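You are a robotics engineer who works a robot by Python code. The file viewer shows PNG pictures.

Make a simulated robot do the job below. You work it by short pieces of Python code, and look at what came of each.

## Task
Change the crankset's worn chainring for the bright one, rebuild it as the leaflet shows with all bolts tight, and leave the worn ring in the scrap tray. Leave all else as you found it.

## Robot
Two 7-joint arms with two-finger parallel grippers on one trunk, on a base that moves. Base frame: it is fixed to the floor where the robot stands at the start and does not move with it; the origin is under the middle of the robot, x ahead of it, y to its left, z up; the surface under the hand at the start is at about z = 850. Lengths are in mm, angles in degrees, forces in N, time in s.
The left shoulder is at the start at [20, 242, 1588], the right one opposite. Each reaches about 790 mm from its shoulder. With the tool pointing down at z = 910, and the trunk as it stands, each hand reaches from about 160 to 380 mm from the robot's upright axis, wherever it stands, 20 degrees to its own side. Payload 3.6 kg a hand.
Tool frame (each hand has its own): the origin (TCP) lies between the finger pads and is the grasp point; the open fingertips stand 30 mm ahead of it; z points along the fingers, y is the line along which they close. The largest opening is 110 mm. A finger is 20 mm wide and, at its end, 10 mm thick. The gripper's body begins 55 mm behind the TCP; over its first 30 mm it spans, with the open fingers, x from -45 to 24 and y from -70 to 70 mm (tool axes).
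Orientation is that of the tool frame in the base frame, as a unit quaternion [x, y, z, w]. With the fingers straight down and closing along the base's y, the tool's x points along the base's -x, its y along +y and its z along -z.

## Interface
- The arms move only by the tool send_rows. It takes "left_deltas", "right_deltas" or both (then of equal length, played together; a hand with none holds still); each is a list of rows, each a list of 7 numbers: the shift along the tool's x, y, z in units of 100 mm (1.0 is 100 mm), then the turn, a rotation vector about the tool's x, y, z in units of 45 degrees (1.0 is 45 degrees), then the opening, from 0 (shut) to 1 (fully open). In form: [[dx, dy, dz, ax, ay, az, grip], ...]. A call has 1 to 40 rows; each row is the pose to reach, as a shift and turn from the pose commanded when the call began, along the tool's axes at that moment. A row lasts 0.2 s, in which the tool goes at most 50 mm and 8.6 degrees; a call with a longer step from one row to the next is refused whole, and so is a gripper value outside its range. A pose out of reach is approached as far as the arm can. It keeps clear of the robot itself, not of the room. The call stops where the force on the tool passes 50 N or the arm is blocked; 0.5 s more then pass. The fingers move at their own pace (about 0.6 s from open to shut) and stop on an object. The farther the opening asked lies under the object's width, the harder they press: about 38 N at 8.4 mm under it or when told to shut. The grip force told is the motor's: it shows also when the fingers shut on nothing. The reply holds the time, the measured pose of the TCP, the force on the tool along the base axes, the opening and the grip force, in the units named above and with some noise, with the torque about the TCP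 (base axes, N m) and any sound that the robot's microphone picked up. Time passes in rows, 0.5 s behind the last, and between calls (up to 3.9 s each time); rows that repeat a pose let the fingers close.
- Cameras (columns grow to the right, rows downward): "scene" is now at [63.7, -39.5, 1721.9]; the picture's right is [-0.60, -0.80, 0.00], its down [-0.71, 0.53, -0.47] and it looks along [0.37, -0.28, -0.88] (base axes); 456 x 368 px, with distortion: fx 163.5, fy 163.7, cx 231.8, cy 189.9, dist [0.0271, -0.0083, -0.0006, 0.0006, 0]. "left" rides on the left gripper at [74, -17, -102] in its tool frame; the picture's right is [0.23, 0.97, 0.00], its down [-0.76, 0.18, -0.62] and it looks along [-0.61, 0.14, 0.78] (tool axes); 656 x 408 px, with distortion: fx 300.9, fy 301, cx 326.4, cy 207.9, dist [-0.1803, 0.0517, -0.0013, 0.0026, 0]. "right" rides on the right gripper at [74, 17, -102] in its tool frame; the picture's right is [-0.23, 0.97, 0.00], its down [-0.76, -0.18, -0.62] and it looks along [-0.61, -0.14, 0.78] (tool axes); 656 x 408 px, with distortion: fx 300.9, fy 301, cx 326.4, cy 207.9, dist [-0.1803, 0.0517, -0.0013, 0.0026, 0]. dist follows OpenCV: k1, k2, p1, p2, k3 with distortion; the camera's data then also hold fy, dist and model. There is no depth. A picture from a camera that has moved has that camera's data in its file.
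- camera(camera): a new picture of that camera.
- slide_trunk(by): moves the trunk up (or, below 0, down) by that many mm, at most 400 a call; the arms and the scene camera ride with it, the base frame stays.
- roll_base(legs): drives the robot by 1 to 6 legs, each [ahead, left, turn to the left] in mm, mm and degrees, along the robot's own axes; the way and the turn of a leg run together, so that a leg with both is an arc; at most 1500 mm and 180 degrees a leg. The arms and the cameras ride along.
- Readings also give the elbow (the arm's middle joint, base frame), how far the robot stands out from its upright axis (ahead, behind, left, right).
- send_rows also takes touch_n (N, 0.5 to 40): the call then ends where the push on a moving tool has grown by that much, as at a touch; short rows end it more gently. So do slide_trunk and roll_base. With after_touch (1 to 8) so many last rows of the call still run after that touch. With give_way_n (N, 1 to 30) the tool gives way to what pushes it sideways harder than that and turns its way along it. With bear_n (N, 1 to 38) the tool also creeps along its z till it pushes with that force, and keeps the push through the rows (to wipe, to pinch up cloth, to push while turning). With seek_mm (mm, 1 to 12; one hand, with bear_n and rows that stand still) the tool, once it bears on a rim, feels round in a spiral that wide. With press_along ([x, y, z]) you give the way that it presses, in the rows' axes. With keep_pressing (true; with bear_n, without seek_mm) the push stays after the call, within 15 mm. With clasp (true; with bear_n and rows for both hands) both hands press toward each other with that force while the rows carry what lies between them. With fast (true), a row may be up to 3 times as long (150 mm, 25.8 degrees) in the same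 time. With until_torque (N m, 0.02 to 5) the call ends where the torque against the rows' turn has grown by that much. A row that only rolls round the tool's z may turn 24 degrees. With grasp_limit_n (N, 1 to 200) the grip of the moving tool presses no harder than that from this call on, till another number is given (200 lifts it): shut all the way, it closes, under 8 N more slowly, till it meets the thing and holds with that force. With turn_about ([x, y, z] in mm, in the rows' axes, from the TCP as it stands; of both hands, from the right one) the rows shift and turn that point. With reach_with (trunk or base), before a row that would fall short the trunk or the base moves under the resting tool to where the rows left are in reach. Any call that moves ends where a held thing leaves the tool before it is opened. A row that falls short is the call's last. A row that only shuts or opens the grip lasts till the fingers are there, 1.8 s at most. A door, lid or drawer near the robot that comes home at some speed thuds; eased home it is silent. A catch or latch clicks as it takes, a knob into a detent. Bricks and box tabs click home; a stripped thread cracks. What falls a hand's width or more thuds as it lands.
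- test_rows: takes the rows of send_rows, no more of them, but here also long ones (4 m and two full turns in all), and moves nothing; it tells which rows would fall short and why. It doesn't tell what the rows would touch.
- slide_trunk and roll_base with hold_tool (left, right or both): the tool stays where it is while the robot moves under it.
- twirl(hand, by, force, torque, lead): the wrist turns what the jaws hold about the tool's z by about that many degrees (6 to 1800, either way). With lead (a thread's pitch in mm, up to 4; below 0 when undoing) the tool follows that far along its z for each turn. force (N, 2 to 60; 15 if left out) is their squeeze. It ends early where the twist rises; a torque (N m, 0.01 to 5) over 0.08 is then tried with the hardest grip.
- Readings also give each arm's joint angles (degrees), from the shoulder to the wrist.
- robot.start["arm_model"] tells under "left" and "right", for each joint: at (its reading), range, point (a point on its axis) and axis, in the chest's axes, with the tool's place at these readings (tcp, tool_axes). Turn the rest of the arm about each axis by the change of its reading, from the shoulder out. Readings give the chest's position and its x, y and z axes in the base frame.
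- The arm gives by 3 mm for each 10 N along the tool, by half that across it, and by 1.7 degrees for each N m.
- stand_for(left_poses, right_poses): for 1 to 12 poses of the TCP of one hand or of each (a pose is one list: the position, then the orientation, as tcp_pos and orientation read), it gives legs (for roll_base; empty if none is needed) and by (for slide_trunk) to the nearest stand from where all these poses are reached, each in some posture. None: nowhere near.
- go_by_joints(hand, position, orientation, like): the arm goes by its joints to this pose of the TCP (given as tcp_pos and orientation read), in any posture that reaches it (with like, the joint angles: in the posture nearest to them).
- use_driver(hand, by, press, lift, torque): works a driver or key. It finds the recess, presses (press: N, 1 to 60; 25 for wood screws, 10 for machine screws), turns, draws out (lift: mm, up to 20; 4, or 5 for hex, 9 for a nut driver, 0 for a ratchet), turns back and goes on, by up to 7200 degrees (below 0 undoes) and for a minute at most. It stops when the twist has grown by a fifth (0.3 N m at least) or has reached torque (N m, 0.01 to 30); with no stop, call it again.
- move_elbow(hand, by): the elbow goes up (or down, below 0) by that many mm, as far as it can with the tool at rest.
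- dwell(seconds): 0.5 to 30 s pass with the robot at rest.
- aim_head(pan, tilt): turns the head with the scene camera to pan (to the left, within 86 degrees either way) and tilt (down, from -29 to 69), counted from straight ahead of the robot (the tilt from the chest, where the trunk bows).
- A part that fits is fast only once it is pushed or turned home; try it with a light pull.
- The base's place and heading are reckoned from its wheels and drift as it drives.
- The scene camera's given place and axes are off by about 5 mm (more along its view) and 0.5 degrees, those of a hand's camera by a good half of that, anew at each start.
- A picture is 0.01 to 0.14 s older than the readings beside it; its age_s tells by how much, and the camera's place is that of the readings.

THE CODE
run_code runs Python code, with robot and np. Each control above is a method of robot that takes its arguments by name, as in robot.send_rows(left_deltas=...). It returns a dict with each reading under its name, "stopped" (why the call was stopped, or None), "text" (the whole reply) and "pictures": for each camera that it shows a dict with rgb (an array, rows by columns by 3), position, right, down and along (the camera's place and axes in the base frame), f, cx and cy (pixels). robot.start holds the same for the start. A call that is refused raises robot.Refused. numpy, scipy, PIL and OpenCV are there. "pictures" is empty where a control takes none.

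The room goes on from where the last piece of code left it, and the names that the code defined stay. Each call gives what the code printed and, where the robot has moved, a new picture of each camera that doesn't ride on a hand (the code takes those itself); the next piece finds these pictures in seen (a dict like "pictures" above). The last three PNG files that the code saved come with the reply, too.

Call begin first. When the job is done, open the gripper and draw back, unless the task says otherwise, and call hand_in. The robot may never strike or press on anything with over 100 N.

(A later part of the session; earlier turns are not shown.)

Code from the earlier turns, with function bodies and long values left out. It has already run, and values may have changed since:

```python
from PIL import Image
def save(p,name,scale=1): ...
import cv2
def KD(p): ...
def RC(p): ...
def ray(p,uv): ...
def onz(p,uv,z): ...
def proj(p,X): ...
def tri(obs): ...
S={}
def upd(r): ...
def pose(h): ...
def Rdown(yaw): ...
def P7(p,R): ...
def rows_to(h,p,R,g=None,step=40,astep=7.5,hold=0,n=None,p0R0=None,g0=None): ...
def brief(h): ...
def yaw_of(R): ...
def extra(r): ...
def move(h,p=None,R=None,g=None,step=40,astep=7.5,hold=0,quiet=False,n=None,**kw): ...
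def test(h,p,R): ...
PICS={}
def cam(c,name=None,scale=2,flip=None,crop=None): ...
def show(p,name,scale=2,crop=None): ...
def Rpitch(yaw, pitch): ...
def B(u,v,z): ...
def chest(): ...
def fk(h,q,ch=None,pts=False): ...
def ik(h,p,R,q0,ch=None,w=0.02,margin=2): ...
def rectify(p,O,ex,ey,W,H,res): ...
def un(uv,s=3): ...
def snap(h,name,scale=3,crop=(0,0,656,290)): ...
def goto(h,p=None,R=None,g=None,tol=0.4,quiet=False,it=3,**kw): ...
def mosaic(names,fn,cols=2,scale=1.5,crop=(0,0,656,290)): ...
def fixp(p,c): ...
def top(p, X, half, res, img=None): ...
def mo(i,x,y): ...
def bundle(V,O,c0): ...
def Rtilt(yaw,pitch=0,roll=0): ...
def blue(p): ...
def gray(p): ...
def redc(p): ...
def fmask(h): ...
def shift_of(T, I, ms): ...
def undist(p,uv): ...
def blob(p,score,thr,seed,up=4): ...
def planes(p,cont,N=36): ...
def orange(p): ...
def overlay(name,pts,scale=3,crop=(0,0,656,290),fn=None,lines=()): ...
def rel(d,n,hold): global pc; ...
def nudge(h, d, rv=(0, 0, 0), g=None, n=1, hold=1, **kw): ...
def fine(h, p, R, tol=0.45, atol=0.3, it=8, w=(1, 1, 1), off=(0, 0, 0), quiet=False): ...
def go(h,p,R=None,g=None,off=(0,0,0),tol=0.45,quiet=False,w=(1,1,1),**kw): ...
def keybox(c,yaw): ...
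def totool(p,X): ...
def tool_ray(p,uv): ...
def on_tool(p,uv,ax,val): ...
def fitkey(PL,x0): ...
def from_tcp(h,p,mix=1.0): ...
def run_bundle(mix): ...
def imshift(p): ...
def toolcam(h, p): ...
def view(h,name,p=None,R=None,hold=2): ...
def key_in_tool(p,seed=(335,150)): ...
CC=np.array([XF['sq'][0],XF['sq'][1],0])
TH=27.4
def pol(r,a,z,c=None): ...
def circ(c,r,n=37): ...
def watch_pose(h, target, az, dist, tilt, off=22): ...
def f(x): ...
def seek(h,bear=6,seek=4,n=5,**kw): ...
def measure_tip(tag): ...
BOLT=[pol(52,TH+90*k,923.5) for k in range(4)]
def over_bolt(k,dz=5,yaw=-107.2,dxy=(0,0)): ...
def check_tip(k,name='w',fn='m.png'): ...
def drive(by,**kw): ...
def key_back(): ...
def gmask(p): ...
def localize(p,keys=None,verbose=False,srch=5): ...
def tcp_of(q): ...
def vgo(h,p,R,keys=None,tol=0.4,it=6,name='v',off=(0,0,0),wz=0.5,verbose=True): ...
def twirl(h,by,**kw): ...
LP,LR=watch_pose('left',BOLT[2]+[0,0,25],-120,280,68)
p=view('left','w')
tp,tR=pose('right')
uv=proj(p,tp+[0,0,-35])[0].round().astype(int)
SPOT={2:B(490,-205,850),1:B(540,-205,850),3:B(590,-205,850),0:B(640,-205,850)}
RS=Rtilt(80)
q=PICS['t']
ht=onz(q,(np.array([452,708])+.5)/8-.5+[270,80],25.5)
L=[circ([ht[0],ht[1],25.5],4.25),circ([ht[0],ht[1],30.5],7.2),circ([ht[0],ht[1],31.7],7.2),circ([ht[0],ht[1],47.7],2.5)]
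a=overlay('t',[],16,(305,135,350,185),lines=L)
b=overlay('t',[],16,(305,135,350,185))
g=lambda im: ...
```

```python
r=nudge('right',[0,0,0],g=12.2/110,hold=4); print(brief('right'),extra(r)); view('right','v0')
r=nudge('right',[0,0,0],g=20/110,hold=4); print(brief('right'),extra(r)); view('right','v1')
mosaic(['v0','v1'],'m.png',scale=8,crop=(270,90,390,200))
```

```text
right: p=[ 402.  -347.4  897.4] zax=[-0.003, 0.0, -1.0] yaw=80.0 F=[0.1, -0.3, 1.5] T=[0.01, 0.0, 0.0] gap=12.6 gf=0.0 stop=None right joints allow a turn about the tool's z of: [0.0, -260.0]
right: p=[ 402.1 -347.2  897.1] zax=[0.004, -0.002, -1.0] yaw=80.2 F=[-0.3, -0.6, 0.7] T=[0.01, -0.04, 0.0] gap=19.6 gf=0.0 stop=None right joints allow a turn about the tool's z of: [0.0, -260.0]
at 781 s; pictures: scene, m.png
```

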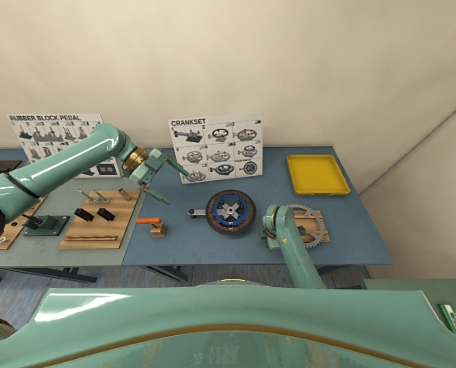

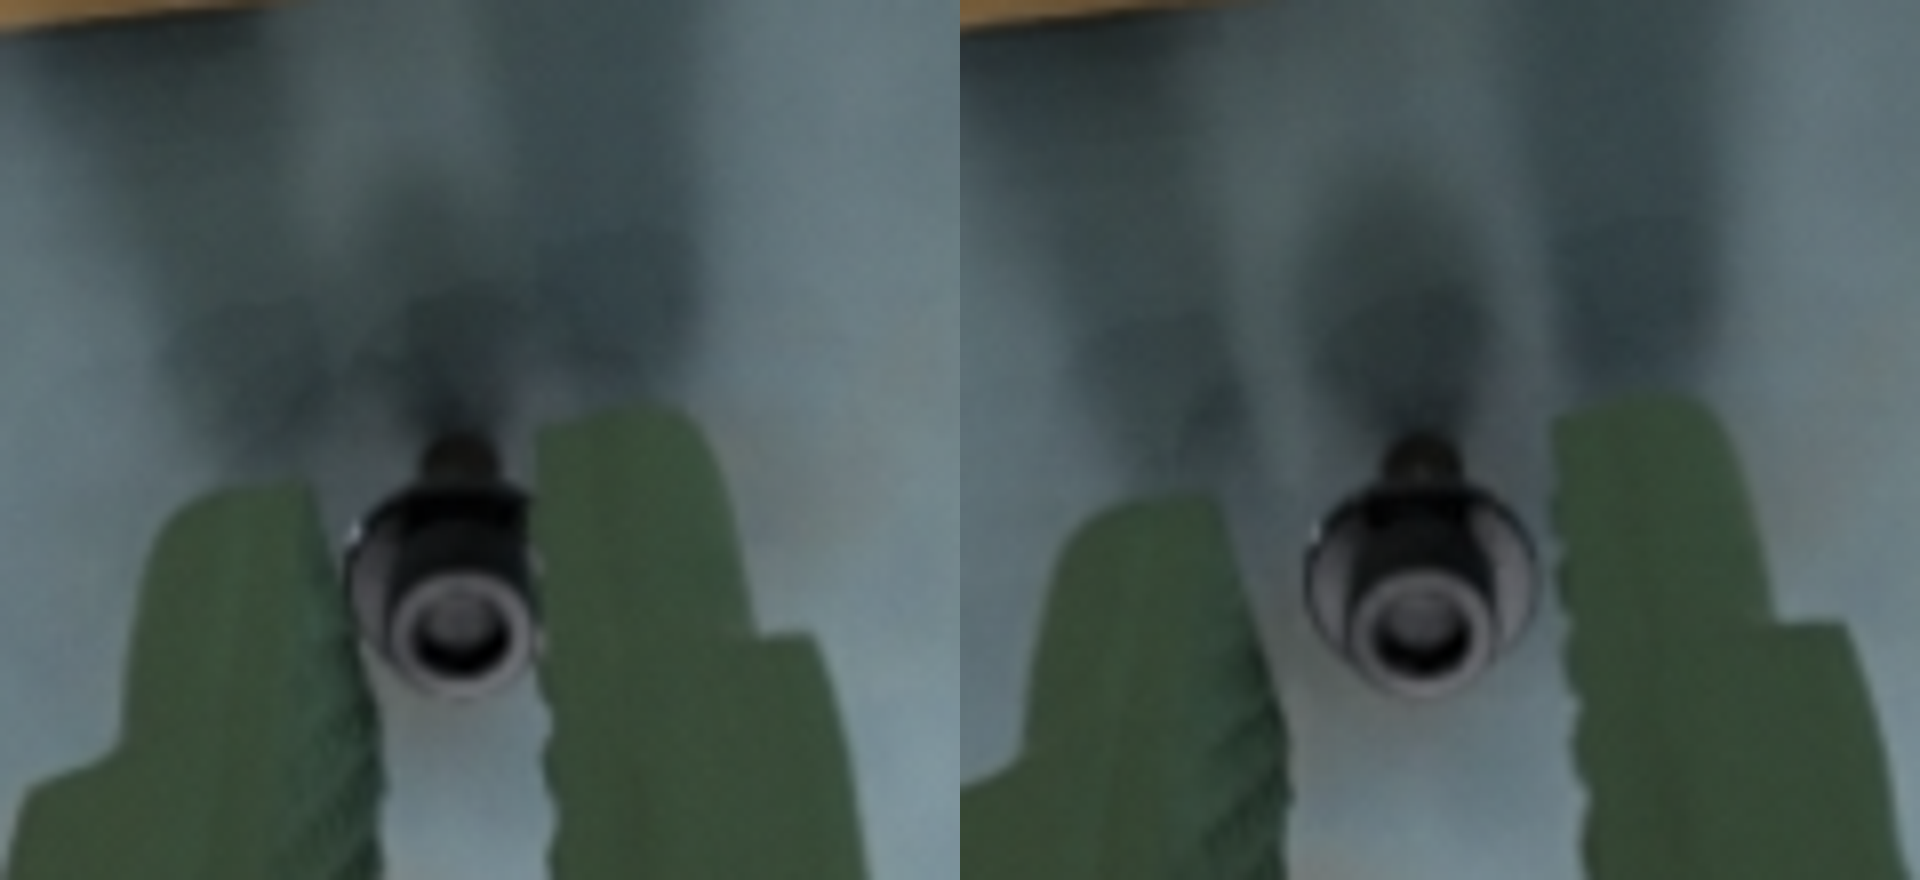

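```python
STAND={2:pose('right')[0].copy()}
PICS['bolt_ref']=PICS['v1']
nudge('right',[0,0,0],g=26/110,hold=2)
nudge('right',[0,0,40],n=8,hold=0); view('right','v0')
nudge('right',[0,0,60],n=2,hold=0)
def grab_bolt(k,rise,yaw=117.4):
    R=Rtilt(yaw)
    move('right',BOLT[k]+[0,0,75],R,g=0.2,quiet=True)
    move('right',BOLT[k]+[0,0,38],R,hold=1,quiet=True)
    vgo('right',BOLT[k]+[0,0,34],R,tol=1.0,it=3)
    vgo('right',BOLT[k]+[0,0,26.3+rise],R,tol=0.6)
    r=nudge('right',[0,0,0],g=0,hold=6,grasp_limit_n=15); print(brief('right'))
    return S['right_finger_gap']
def undo(k):
    for i in range(4):
        r=twirl('right',-1800,force=15,lead=-0.8)
        if r['stopped'] or S['right_grasp_force']>3: break
    return r
gap=grab_bolt(3,0.9); view('right','v1')
if 7<gap<10: undo(3)
view('right','v2')
mosaic(['v0','v1','v2'],'m.png',cols=3,scale=5,crop=(270,70,390,200))
```

```text
vgo 2 its e=[ 0.68 -0.17  0.16] rv=[ 0.01  0.14 -0.34] corr=[-0.76  0.75 -2.48]
vgo 3 its e=[ 0.1  -0.09  0.18] rv=[0.13 0.07 0.22] corr=[-0.28  1.69 -2.68]
right: p=[ 588.6 -293.3  952.1] zax=[-0.002, 0.001, -1.0] yaw=117.2 F=[-3.6, -1.3, 1.6] T=[0.03, 0.06, 0.0] gap=8.9 gf=14.1 stop=None
79 s right: p=[ 587.4 -293.4  954.3] zax=[-0.001, -0.002, -1.0] yaw=-51.6 F=[-0.5, -0.6, -0.4] T=[0.01, 0.01, 0.01] gap=16.1 gf=0.1 stop=None fingers rolled: -611.0 | strokes: 6
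76 s right: p=[ 588.9 -291.7  955.2] zax=[-0.01, -0.002, -1.0] yaw=-50.2 F=[0.2, 0.8, 0.1] T=[-0.02, -0.03, 0.0] gap=15.0 gf=0.1 stop=None fingers rolled: -360.0 | strokes: 6
23 s right: p=[ 588.3 -291.1  961.4] zax=[-0.008, 0.002, -1.0] yaw=-49.9 F=[-1.5, -0.3, -1.3] T=[-0.03, 0.05, -0.01] gap=7.7 gf=27.3 stop=it has come off its thread and is still held fingers rolled: -120.0 | strokes: 2 | stopped: it has come off its thread and is still held
at 969 s; pictures: scene, m.png
```

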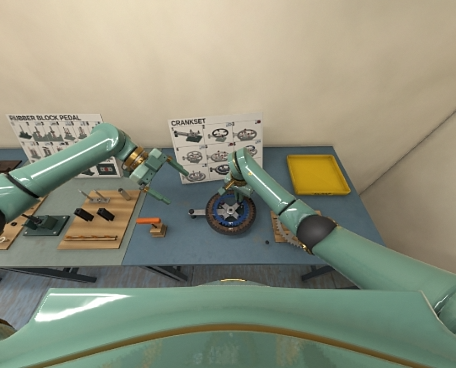

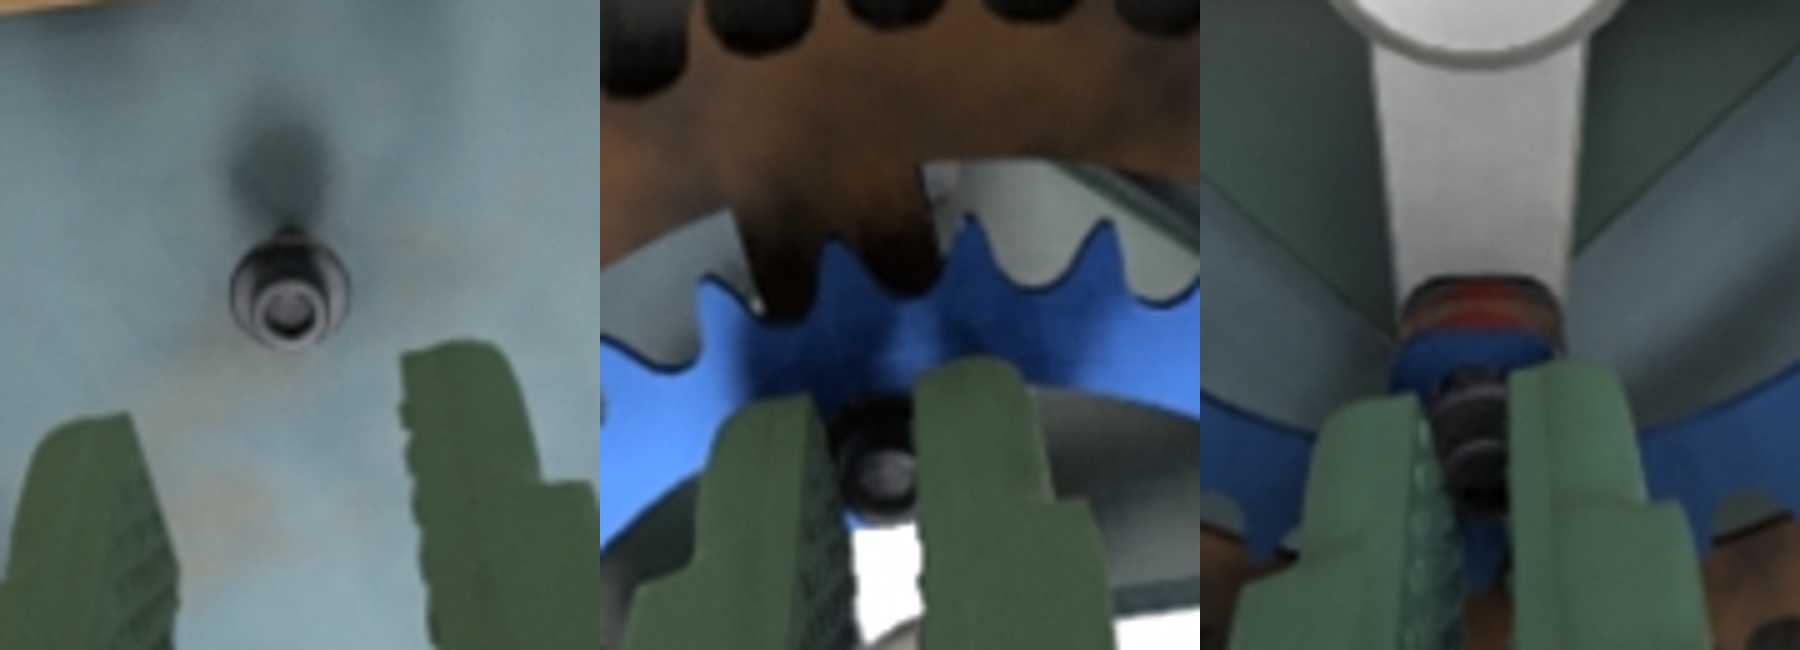

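```python
def regrip_bolt(h,k):
    r=nudge(h,[0,0,-8],n=8,hold=0,touch_n=2); print(brief(h))
    nudge(h,[0,0,0],g=0.16,hold=2)
    R=Rtilt(yaw_of(pose(h)[1]))
    vgo(h,BOLT[k]+[0,0,29.6],R,tol=0.7,it=4)
    nudge(h,[0,0,0],g=0,hold=6,grasp_limit_n=20); print(brief(h))
def stand_bolt(h,k,R,via=None):
    r=nudge(h,[0,0,12],n=4,hold=0,touch_n=6)
    if r['stopped']: print('drag',brief(h)); return
    nudge(h,[0,0,35],n=3,hold=0)
    for yw in (via or []): move(h,pose(h)[0],Rtilt(yw),quiet=True)
    move(h,SPOT[k]+[0,0,150],R,quiet=True)
    go(h,SPOT[k]+[0,0,58],R,tol=1.2,quiet=True)
    r=move(h,pose(h)[0]*[1,1,0]+[0,0,890],R,step=1,touch_n=1.5,quiet=True)
    view(h,'v0')
def release_bolt(h,k):
    nudge(h,[0,0,0],g=12.2/110,hold=3); nudge(h,[0,0,0],g=20/110,hold=3); view(h,'v1')
    STAND[k]=pose(h)[0].copy()
    nudge(h,[0,0,0],g=26/110,hold=2); nudge(h,[0,0,40],n=8,hold=0); view(h,'v2'); nudge(h,[0,0,70],n=2,hold=0)
regrip_bolt('right',3)
stand_bolt('right',3,RS,via=[200])
show(PICS['v0'],'m',8,(270,90,390,200))
```

```text
right: p=[ 588.4 -292.6  955.7] zax=[-0.009, -0.0, -1.0] yaw=-49.9 F=[-1.1, 0.5, 0.9] T=[-0.02, 0.02, 0.01] gap=7.7 gf=27.5 stop=stopped in row 6 (right hand): the force on the tool changed by as much as was asked; the commanded pose now lies on the row's line, as far along as the tool got
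vgo 2 its e=[-0.48  0.14 -0.4 ] rv=[-0.04 -0.07  0.06] corr=[-0.5  -0.55 -1.11]
right: p=[ 588.7 -292.6  954. ] zax=[-0.002, -0.004, -1.0] yaw=-49.9 F=[-1.8, 0.0, 1.9] T=[0.02, 0.03, 0.03] gap=8.2 gf=23.7 stop=None
drag right: p=[ 588.1 -292.5  954.2] zax=[-0.002, -0.004, -1.0] yaw=-49.9 F=[0.0, -0.1, -0.1] T=[-0.04, 0.05, 0.0] gap=8.2 gf=24.1 stop=stopped in row 3 (right hand): the force on the tool changed by as much as was asked; the commanded pose now lies on the row's line, as far along as the tool got
at 976 s; pictures: scene, m.png
```

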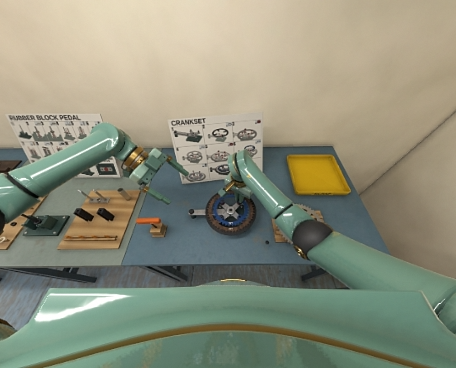

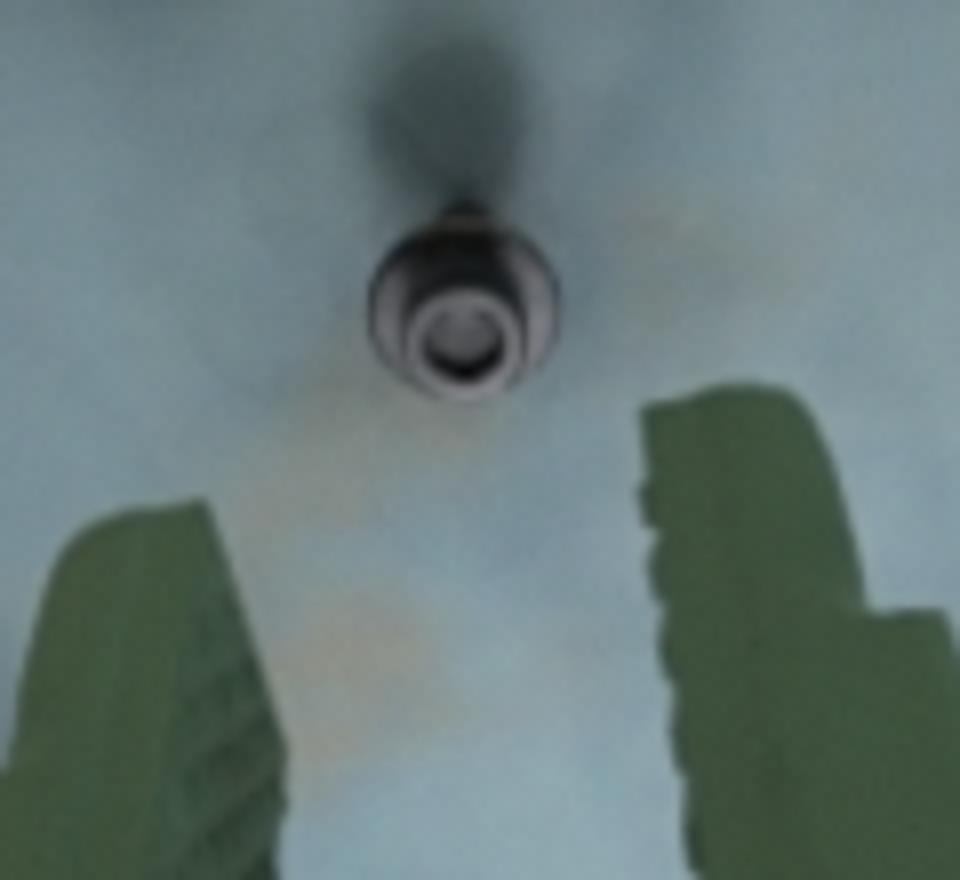

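```python
r=undo(3); view('right','v2'); show(PICS['v2'],'m',8,(270,90,390,200))
```

```text
40 s right: p=[ 587.7 -291.5  959.3] zax=[-0.008, -0.007, -1.0] yaw=-49.4 F=[0.1, -0.5, -0.8] T=[-0.01, 0.02, 0.0] gap=7.8 gf=21.7 stop=it has come off its thread and is still held fingers rolled: -150.0 | strokes: 5 | stopped: it has come off its thread and is still held
at 1017 s; pictures: scene, m.png
```

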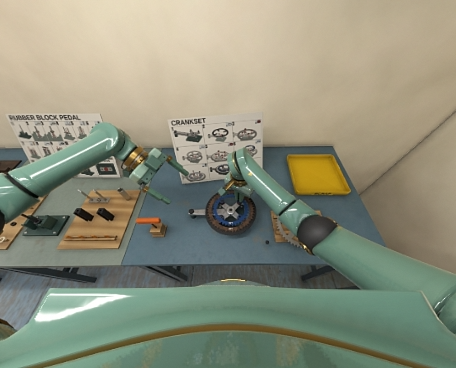

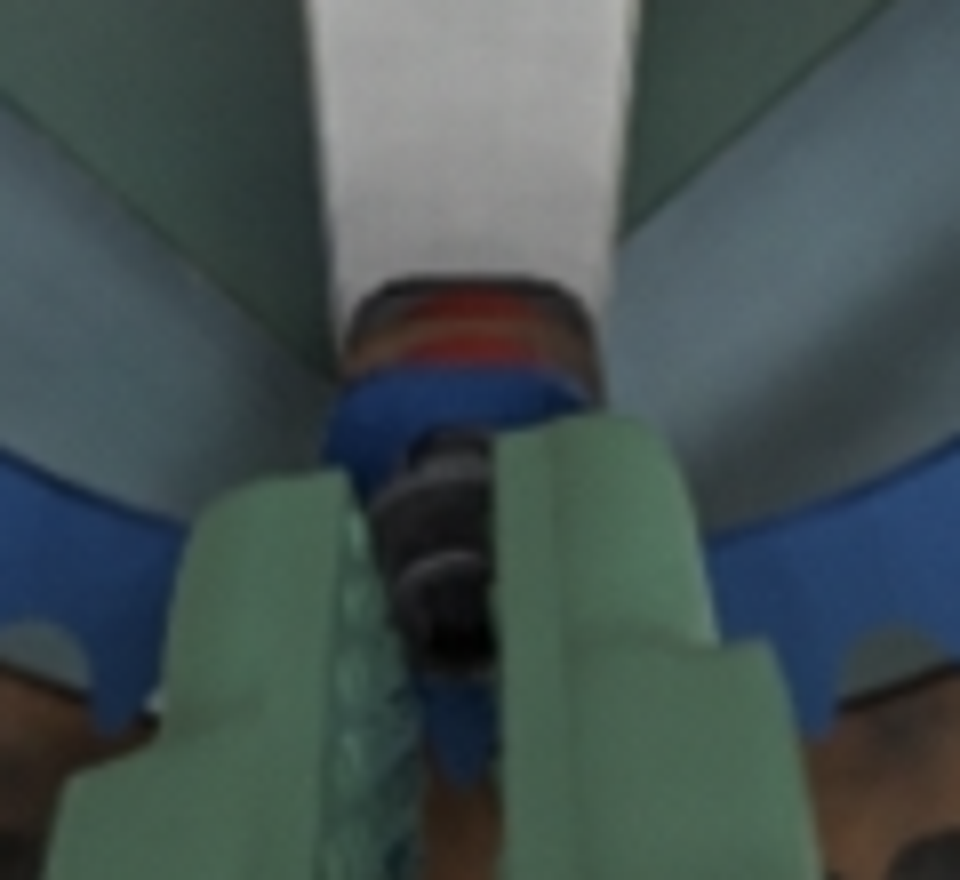

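```python
stand_bolt('right',3,RS,via=[200])
def bolt_check(h,name='v0',ztip=None):
    p=PICS[name]; PICS['t']=toolcam(h,p); zt=ztip or (p['tcp'][0][2]-849.7)
    L=[circ([0,0,zt-22.2],4.25),circ([0,0,zt-16],7.0),circ([0,0,zt],2.5)]
    cr=(305,130,350,185); a=overlay('t',[],14,cr,lines=L); b=overlay('t',[],14,cr)
    g=lambda im:(255*(im/255.)**0.55).astype(np.uint8)
    Image.fromarray(np.hstack([g(a),g(b)])).save('m.png')
bolt_check('right')
```

```text
right: p=[ 499.3 -378.3  899.6] zax=[0.002, 0.001, -1.0] yaw=80.0 F=[0.2, 0.3, 1.6] T=[-0.03, -0.02, 0.01] gap=7.8 gf=21.6 stop=stopped in row 11 (right hand): the force on the tool changed by as much as was asked; the commanded pose now lies on the row's line, as far along as the tool got right joints allow a turn about the tool's z of: [0.0, -250.0] | stopped in row 11 (right hand): the force on the tool changed by as much as was asked; the commanded pose now lies on the row's line, as far along as the tool got
at 1035 s; pictures: scene, m.png
```

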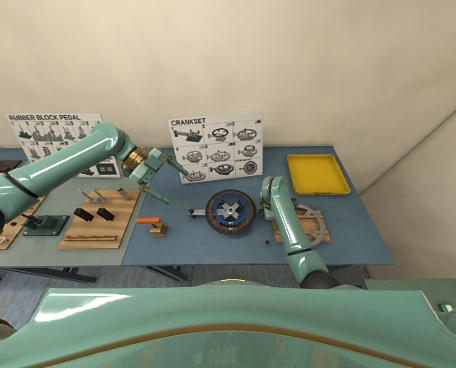

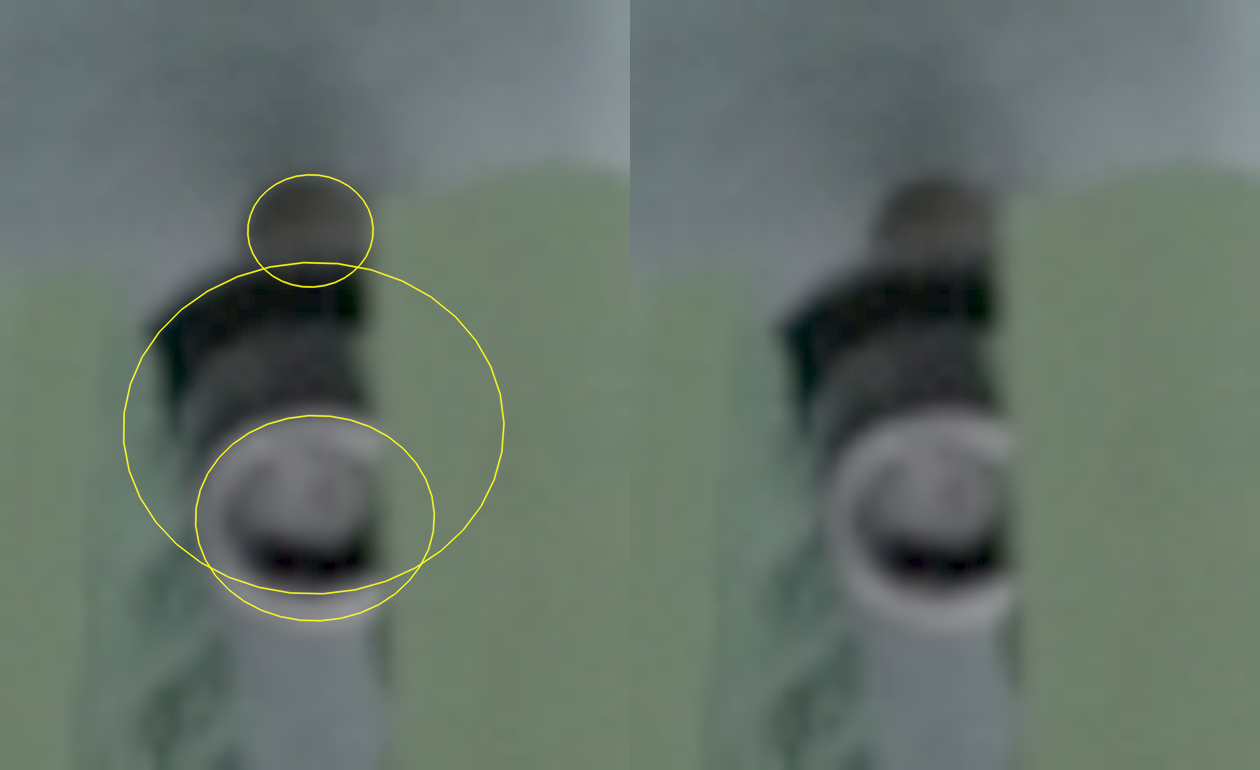

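```python
release_bolt('right',3)
mosaic(['v1','v2'],'m.png',cols=2,scale=5,crop=(270,70,390,200))
move('right',B(600,-260,1130),Rtilt(72),quiet=True); print(S['right_joint angles'],S['right_elbow'])
tp,tR=B(600,-260,1130),Rtilt(72)
q,e=ik('right',tp,tR,[65,45,-75,115,105,-105,10]); print(q,e,fk('right',q,pts=True)[2][3])
q0=np.array(S['right_joint angles'])
for t in np.linspace(0,1,9):
    p,R,P=fk('right',q0+(q-q0)*t,pts=True); print(t,p,R.apply([0,0,1]),P[3])
```

```text
[46.1, 31.4, -41.6, 111.2, 162.2, 165.0, 69.2] [262.8, -567.6, 1196.9]
[  73.68   43.97  -78.35  110.46  115.36 -114.44   12.6 ] 0.0045321309944084615 [ 272.58 -622.23 1308.98]
0.0 [ 488.73 -431.39 1130.56] [ 0.01 -0.   -1.  ] [ 263.99 -566.86 1196.81]
0.125 [ 579.93 -496.78 1172.21] [ 0.48 -0.38 -0.79] [ 268.88 -574.87 1210.63]
0.25 [ 650.83 -504.11 1265.14] [ 0.84 -0.44 -0.31] [ 272.68 -582.58 1224.68]
0.375 [ 677.32 -444.94 1355.49] [ 0.98 -0.14  0.16] [ 275.37 -589.98 1238.87]
0.5 [ 656.15 -348.45 1391.81] [0.86 0.36 0.35] [ 276.97 -597.06 1253.11]
0.625 [ 603.56 -267.2  1353.52] [0.59 0.8  0.15] [ 277.48 -603.84 1267.33]
0.75 [ 545.31 -249.3  1262.25] [ 0.28  0.9  -0.32] [ 276.9  -610.29 1281.43]
0.875 [ 504.03 -312.14 1169.9 ] [ 0.07  0.6  -0.8 ] [ 275.26 -616.42 1295.34]
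1.0 [ 490.52 -432.06 1130.  ] [ 0.  0. -1.] [ 272.58 -622.23 1308.98]
at 1043 s; pictures: scene, m.png
```

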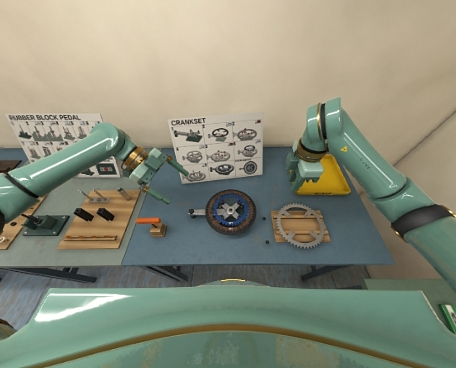

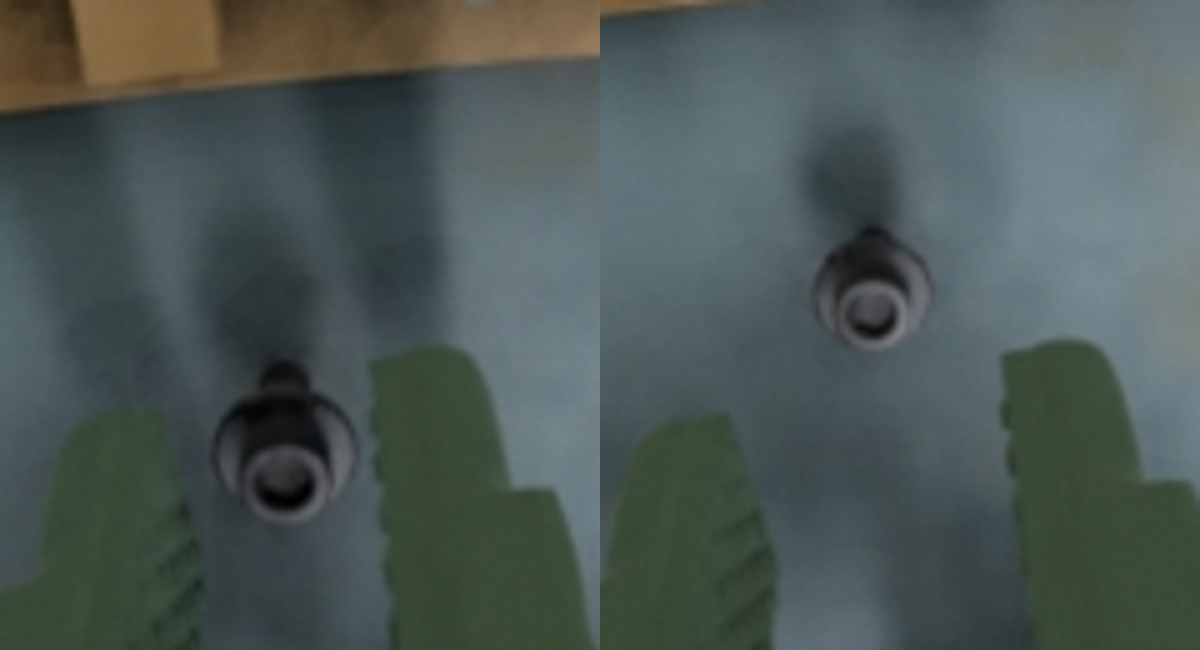

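```python
move('left',B(620,200,1120),Rtilt(-107),quiet=True)
try:
    r=upd(robot.go_by_joints(hand='right',position=[float(x) for x in tp],orientation=[float(x) for x in tR.as_quat()],like=[float(x) for x in q])); print(r['text'])
except robot.Refused as e: print('refused',e)
```

```text
clock: 1050.8
left_tcp_pos: [651.8, -0.6, 1120.7]
left_orientation: [0.804, 0.595, 0.0, 0.0]
left_wrist_force: [0.8, 0.0, 0.8]
left_torque: [0.0, 0.03, 0.01]
left_finger_gap: 110.0
left_grasp_force: 0.0
left_joint angles: [73.6, 54.0, -78.5, 106.0, 113.7, -108.8, -3.2]
left_elbow: [518.8, 258.7, 1317.7]
right_tcp_pos: [491.6, -433.3, 1128.5]
right_orientation: [-0.588, 0.809, -0.001, 0.002]
right_wrist_force: [-0.6, -0.1, 0.2]
right_torque: [-0.03, 0.02, -0.05]
right_finger_gap: 25.9
right_grasp_force: 0.1
right_joint angles: [75.1, 44.1, -79.8, 110.5, 115.3, -112.9, 12.0]
right_elbow: [272.7, -622.9, 1311.1]
trunk travel left (down, up): [-492.0, 271.0]
robot x, y, heading: [153.4, -123.3, -17.7]
stands out: [504.0, 320.0, 547.0, 505.0]
chest position: [166.3, -129.2, 1377.4]
chest axes: [[0.9505, -0.3092, -0.0312], [0.3094, 0.9509, 0.0001], [0.0296, -0.0097, 0.9995]]
head pan, tilt: [0.0, 54.9]
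at 1051 s; pictures: scene
```

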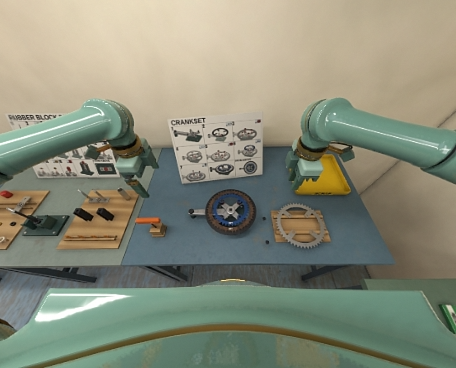

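```python
def undo(k,h='right'):
    for i in range(4):
        r=twirl(h,-1800,force=15,lead=-0.7)
        if r['stopped'] or S[h+'_grasp_force']>3: break
    return r
gap=grab_bolt(1,1.4,yaw=72); view('right','v1')
if 7<gap<10: undo(1)
view('right','v2'); print(S['right_joint angles'])
mosaic(['v1','v2'],'m.png',cols=2,scale=7,crop=(270,90,390,200))
```

```text
vgo 3 its e=[ 0.87 -0.39  0.13] rv=[ 0.1  -0.29 -0.08] corr=[-0.04 -0.1   0.42]
vgo 2 its e=[-0.07 -0.08  0.63] rv=[0.32 0.2  0.01] corr=[-0.79 -0.33  0.03]
right: p=[ 538.9 -199.6  950.1] zax=[0.003, 0.002, -1.0] yaw=72.2 F=[-0.9, 0.7, -0.2] T=[0.01, 0.04, -0.05] gap=8.3 gf=18.7 stop=None
54 s right: p=[ 541.6 -200.4  956. ] zax=[-0.013, -0.006, -1.0] yaw=-127.0 F=[-0.7, -0.6, -1.0] T=[0.01, 0.02, 0.02] gap=8.3 gf=24.1 stop=it has come off its thread and is still held fingers rolled: -880.0 | strokes: 6 | stopped: it has come off its thread and is still held
[57.1, 0.6, -86.9, 72.9, 87.3, -100.2, -146.5]
at 1114 s; pictures: scene, m.png
```

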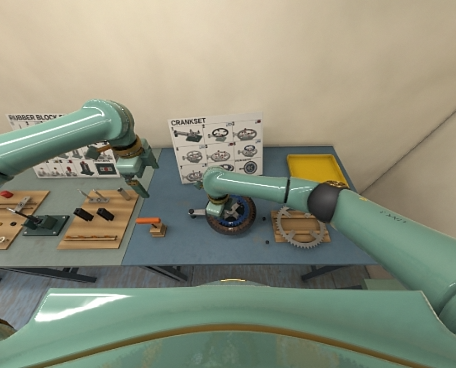

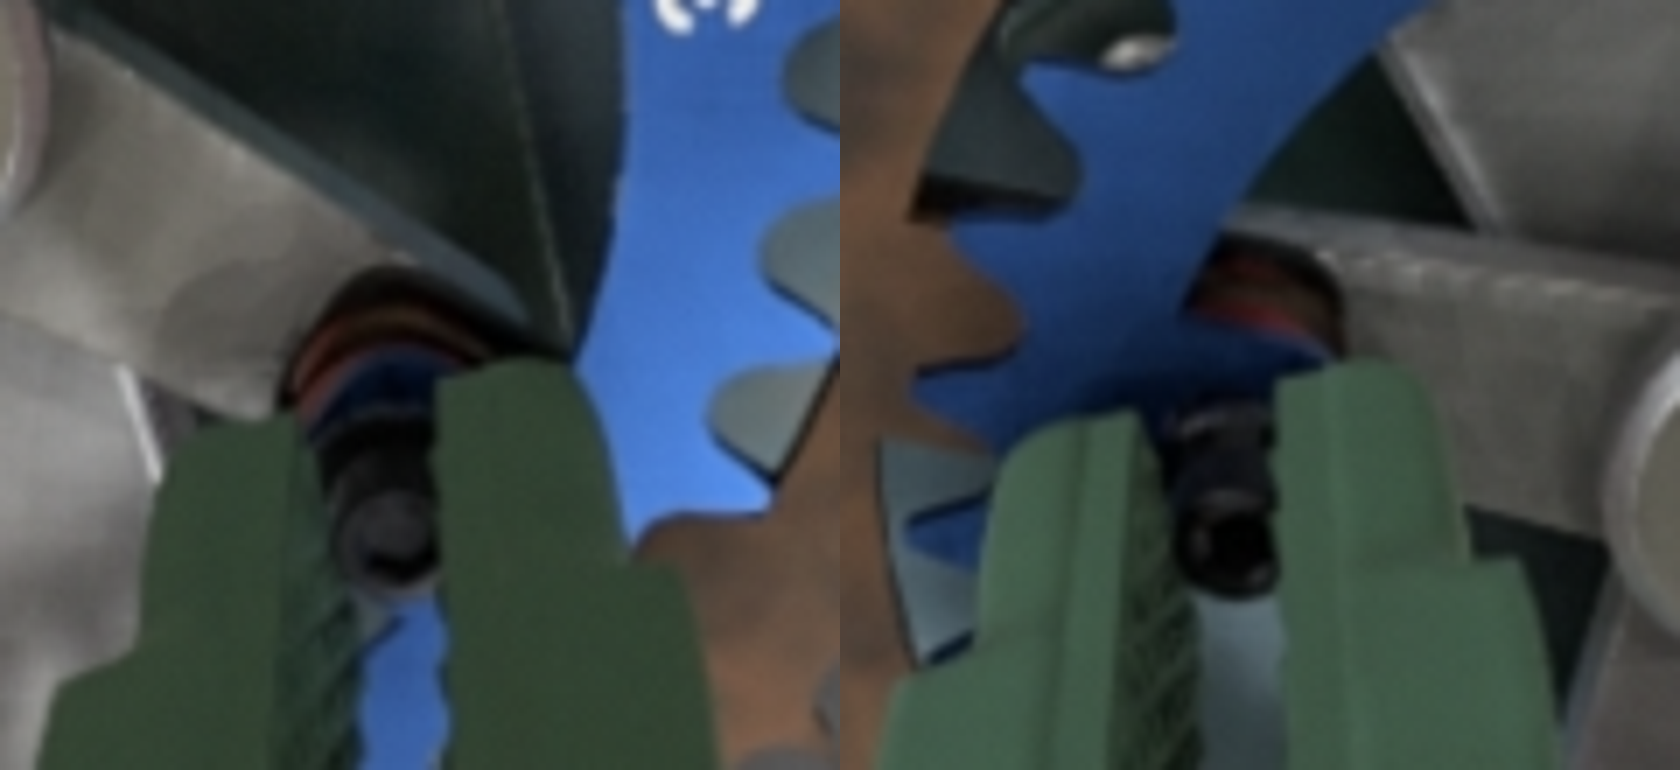

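```python
stand_bolt('right',1,RS,via=[160]); bolt_check('right')
```

```text
right: p=[ 448.5 -360.3  897.5] zax=[0.001, -0.004, -1.0] yaw=79.9 F=[-0.7, 0.4, 2.1] T=[0.02, -0.01, -0.03] gap=8.3 gf=24.6 stop=stopped in row 13 (right hand): the force on the tool changed by as much as was asked; the commanded pose now lies on the row's line, as far along as the tool got right joints allow a turn about the tool's z of: [180.0, -170.0] | stopped in row 13 (right hand): the force on the tool changed by as much as was asked; the commanded pose now lies on the row's line, as far along as the tool got
at 1126 s; pictures: scene, m.png
```

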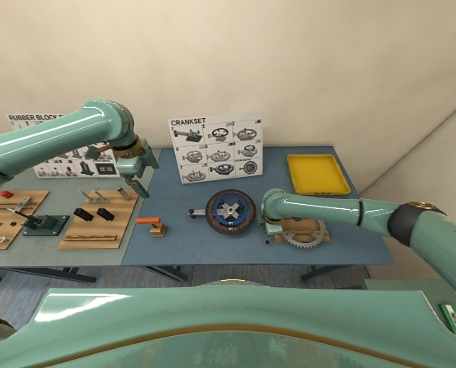

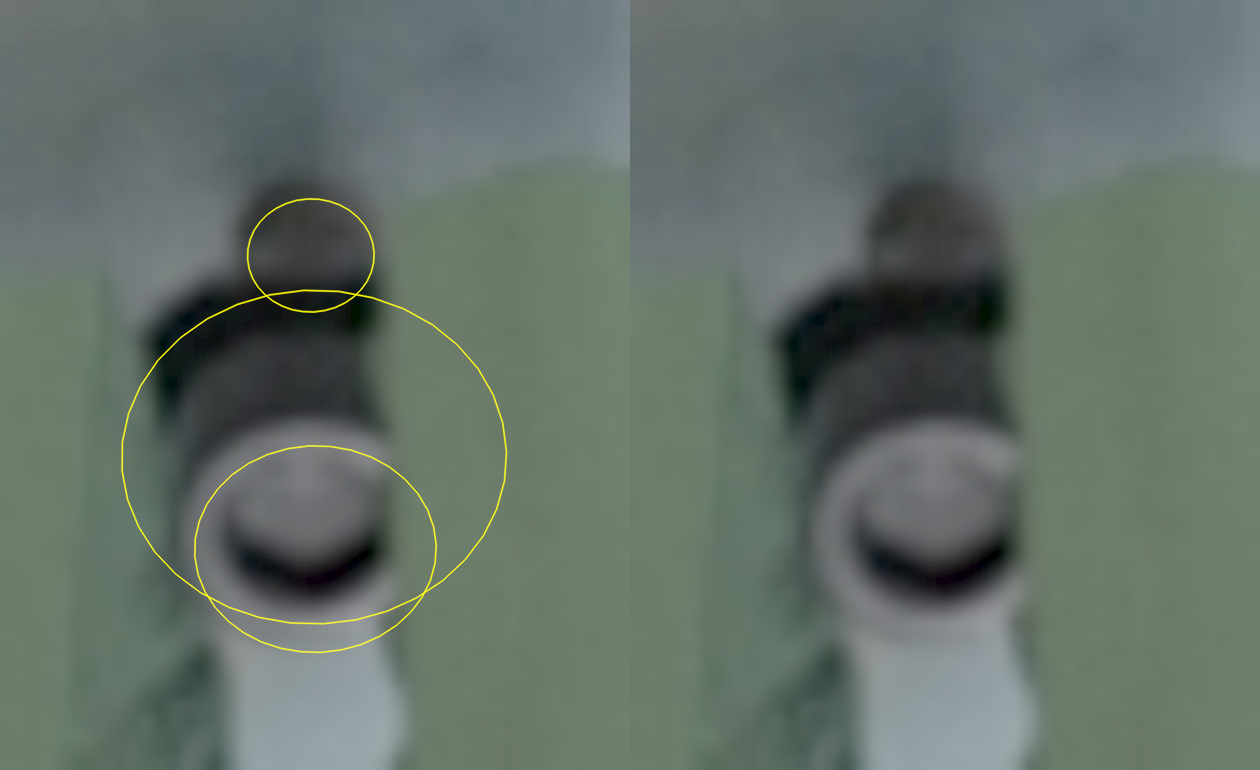

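```python
release_bolt('right',1)
mosaic(['v2'],'a.png',cols=1,scale=4,crop=(170,50,490,220))
gap=grab_bolt(0,1.1,yaw=72); view('right','v1')
if 7<gap<10: undo(0)
view('right','v2'); print(S['right_joint angles'])
mosaic(['v1','v2'],'m.png',cols=2,scale=7,crop=(270,90,390,200))
```

```text
vgo 1 its e=[-0.88  0.13  0.67] rv=[ 0.3  -0.18  0.15] corr=[-0.98  0.04 -0.23]
vgo 1 its e=[-0.27 -0.4  -0.4 ] rv=[-0.12 -0.03  0.09] corr=[-0.25 -1.31 -0.46]
right: p=[ 610.8 -222.   951.1] zax=[0.0, 0.0, -1.0] yaw=72.0 F=[-1.0, -0.5, 1.0] T=[-0.01, 0.02, 0.05] gap=8.7 gf=14.6 stop=None
69 s right: p=[ 611.5 -221.   959. ] zax=[-0.001, 0.004, -1.0] yaw=-145.7 F=[-0.7, -0.8, -0.4] T=[-0.03, 0.03, -0.03] gap=7.8 gf=15.1 stop=it has come off its thread and is still held fingers rolled: -1040.0 | strokes: 7 | stopped: it has come off its thread and is still held
[59.7, -6.8, -81.2, 50.5, 86.2, -94.7, -145.9]
at 1207 s; pictures: scene, a.png, m.png
```

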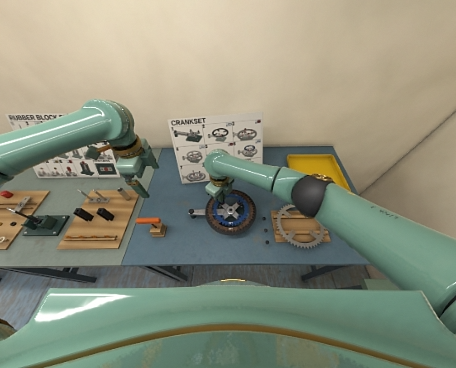

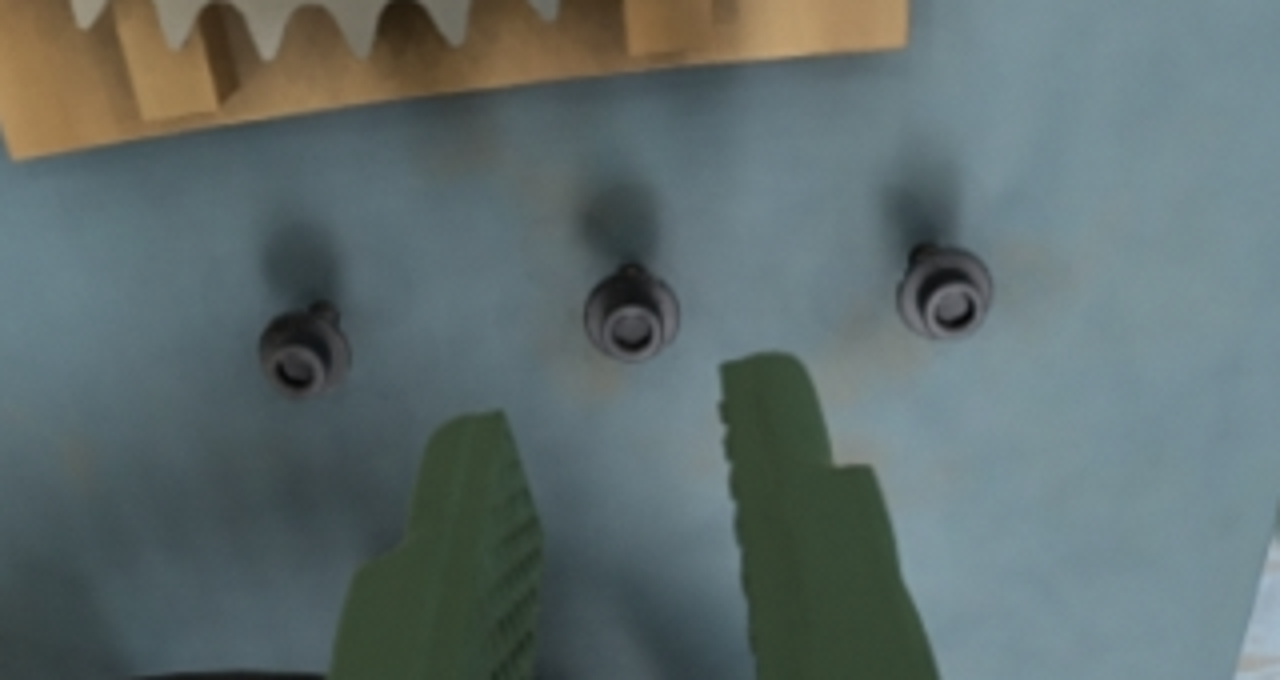

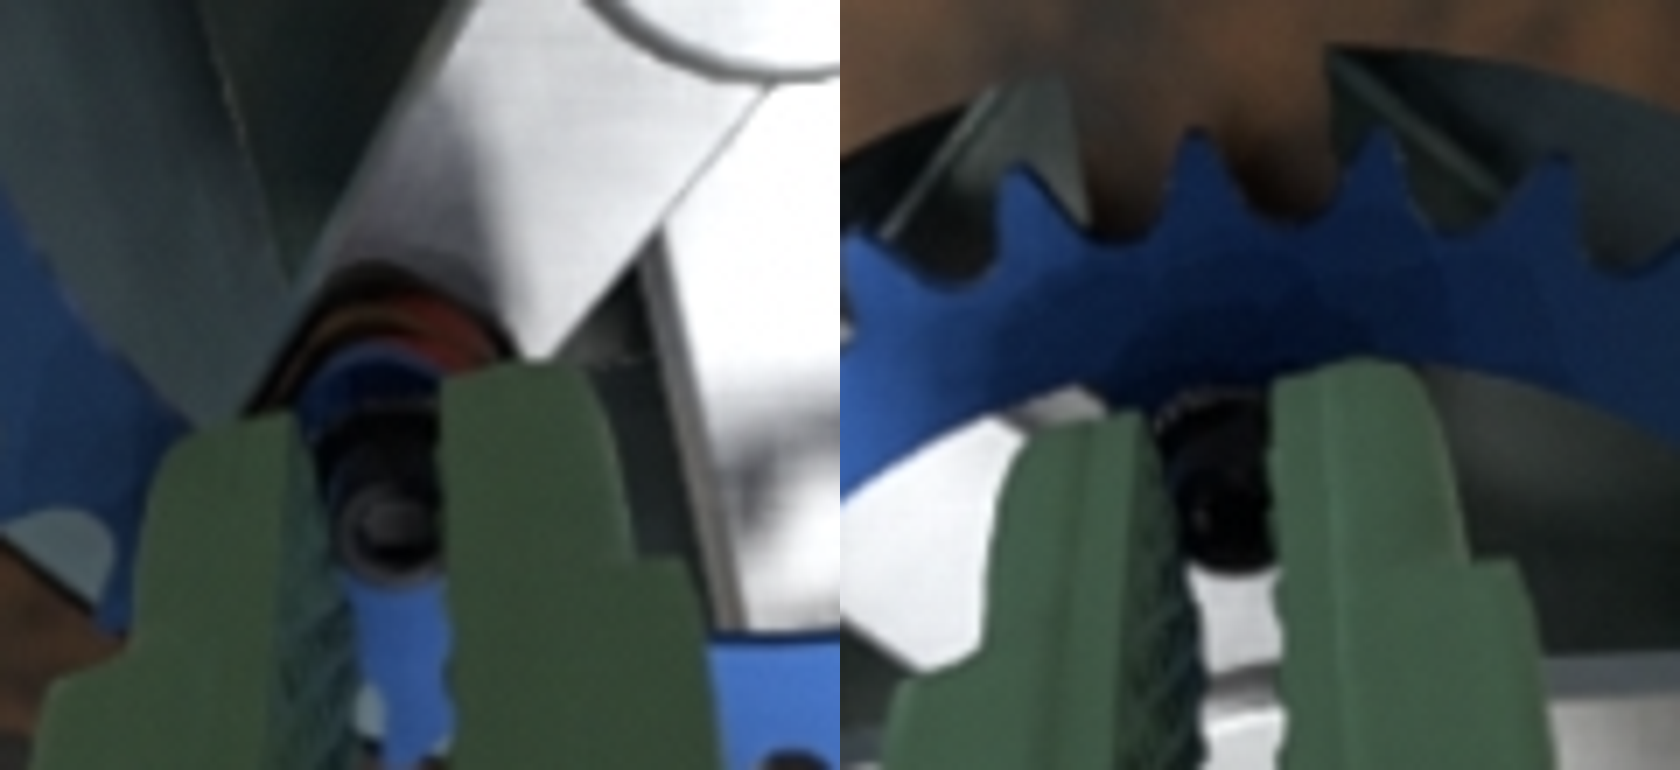

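```python
stand_bolt('right',0,RS,via=[150]); bolt_check('right')
```

```text
right: p=[ 544.8 -392.6  900.1] zax=[0.001, -0.004, -1.0] yaw=80.0 F=[-0.4, -0.8, 1.9] T=[-0.03, -0.02, -0.01] gap=7.8 gf=15.8 stop=stopped in row 11 (right hand): the force on the tool changed by as much as was asked; the commanded pose now lies on the row's line, as far along as the tool got right joints allow a turn about the tool's z of: [200.0, -150.0] | stopped in row 11 (right hand): the force on the tool changed by as much as was asked; the commanded pose now lies on the row's line, as far along as the tool got
at 1220 s; pictures: scene, m.png
```

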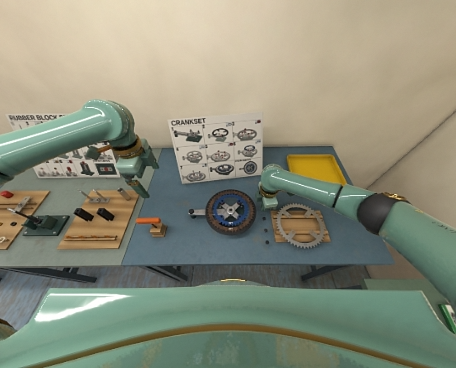

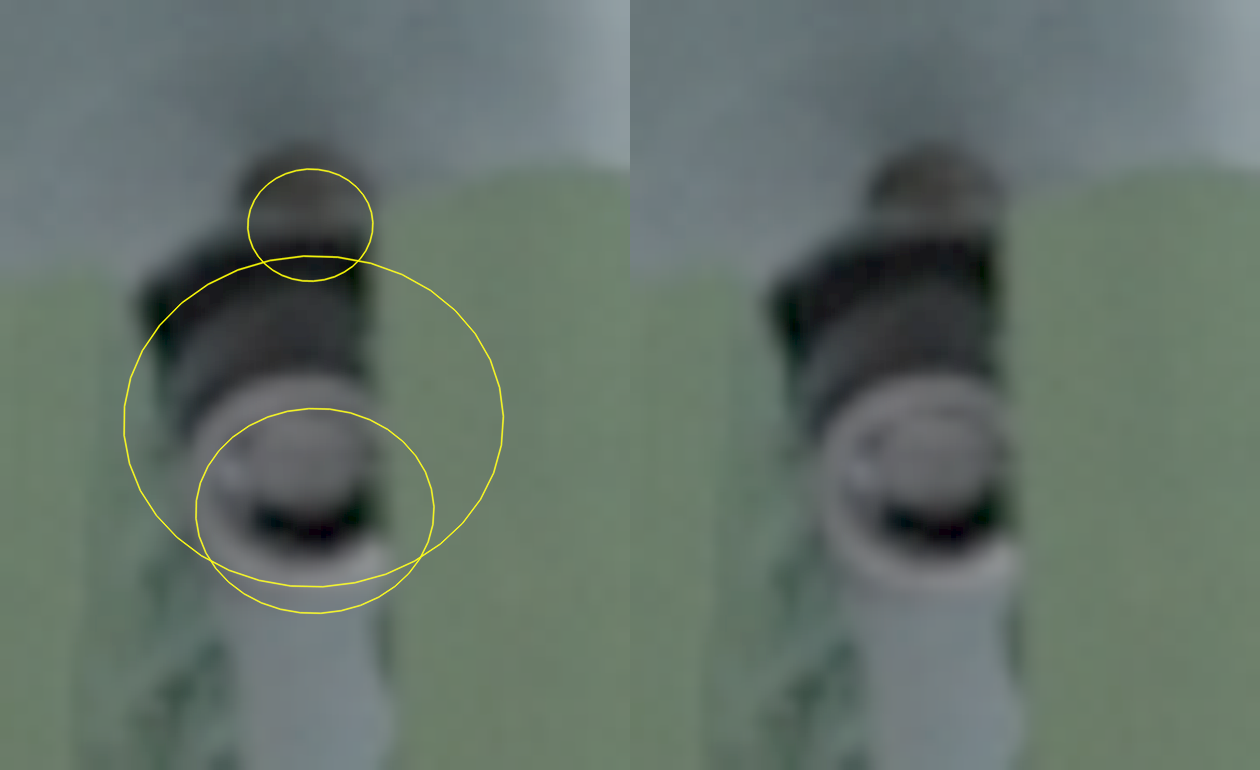

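```python
release_bolt('right',0)
mosaic(['v2'],'a.png',cols=1,scale=3,crop=(170,50,620,220))
move('right',CC+[0,-30,1040],Rtilt(72),quiet=True)
q,_=localize(view('right','t0',CC+[0,0,1010],Rtilt(72.4)),verbose=True); PICS['t0']=q
def topimg(p,c,half,res,circles=(),spokes=()):
    im=top(p,c,half,res).copy(); n=im.shape[0]//2
    P=lambda X:(int(round((n-(X[1]-c[1])/res)*8)),int(round((n-(X[0]-c[0])/res)*8)))
    for cc,r in circles: cv2.circle(im,P(cc),int(r/res*8),(255,255,0),1,cv2.LINE_AA,3)
    for a,b in spokes: cv2.line(im,P(a),P(b),(0,255,0),1,cv2.LINE_AA,3)
    return im
Image.fromarray(topimg(q,CC+[0,0,917],110,0.17,[(CC,56),(CC,76)]+[(b,5) for b in BOLT],[(pol(50,TH+45+90*k,0),pol(110,TH+45+90*k,0)) for k in range(4)])).save('m.png')
```

```text
['sq', 't36', 't48', 'b4', 'b5', 'b6', 'b9', 'b10', 'b11'] [ 0.45 -0.66 -0.72] 0.36
at 1229 s; pictures: scene, a.png, m.png
```

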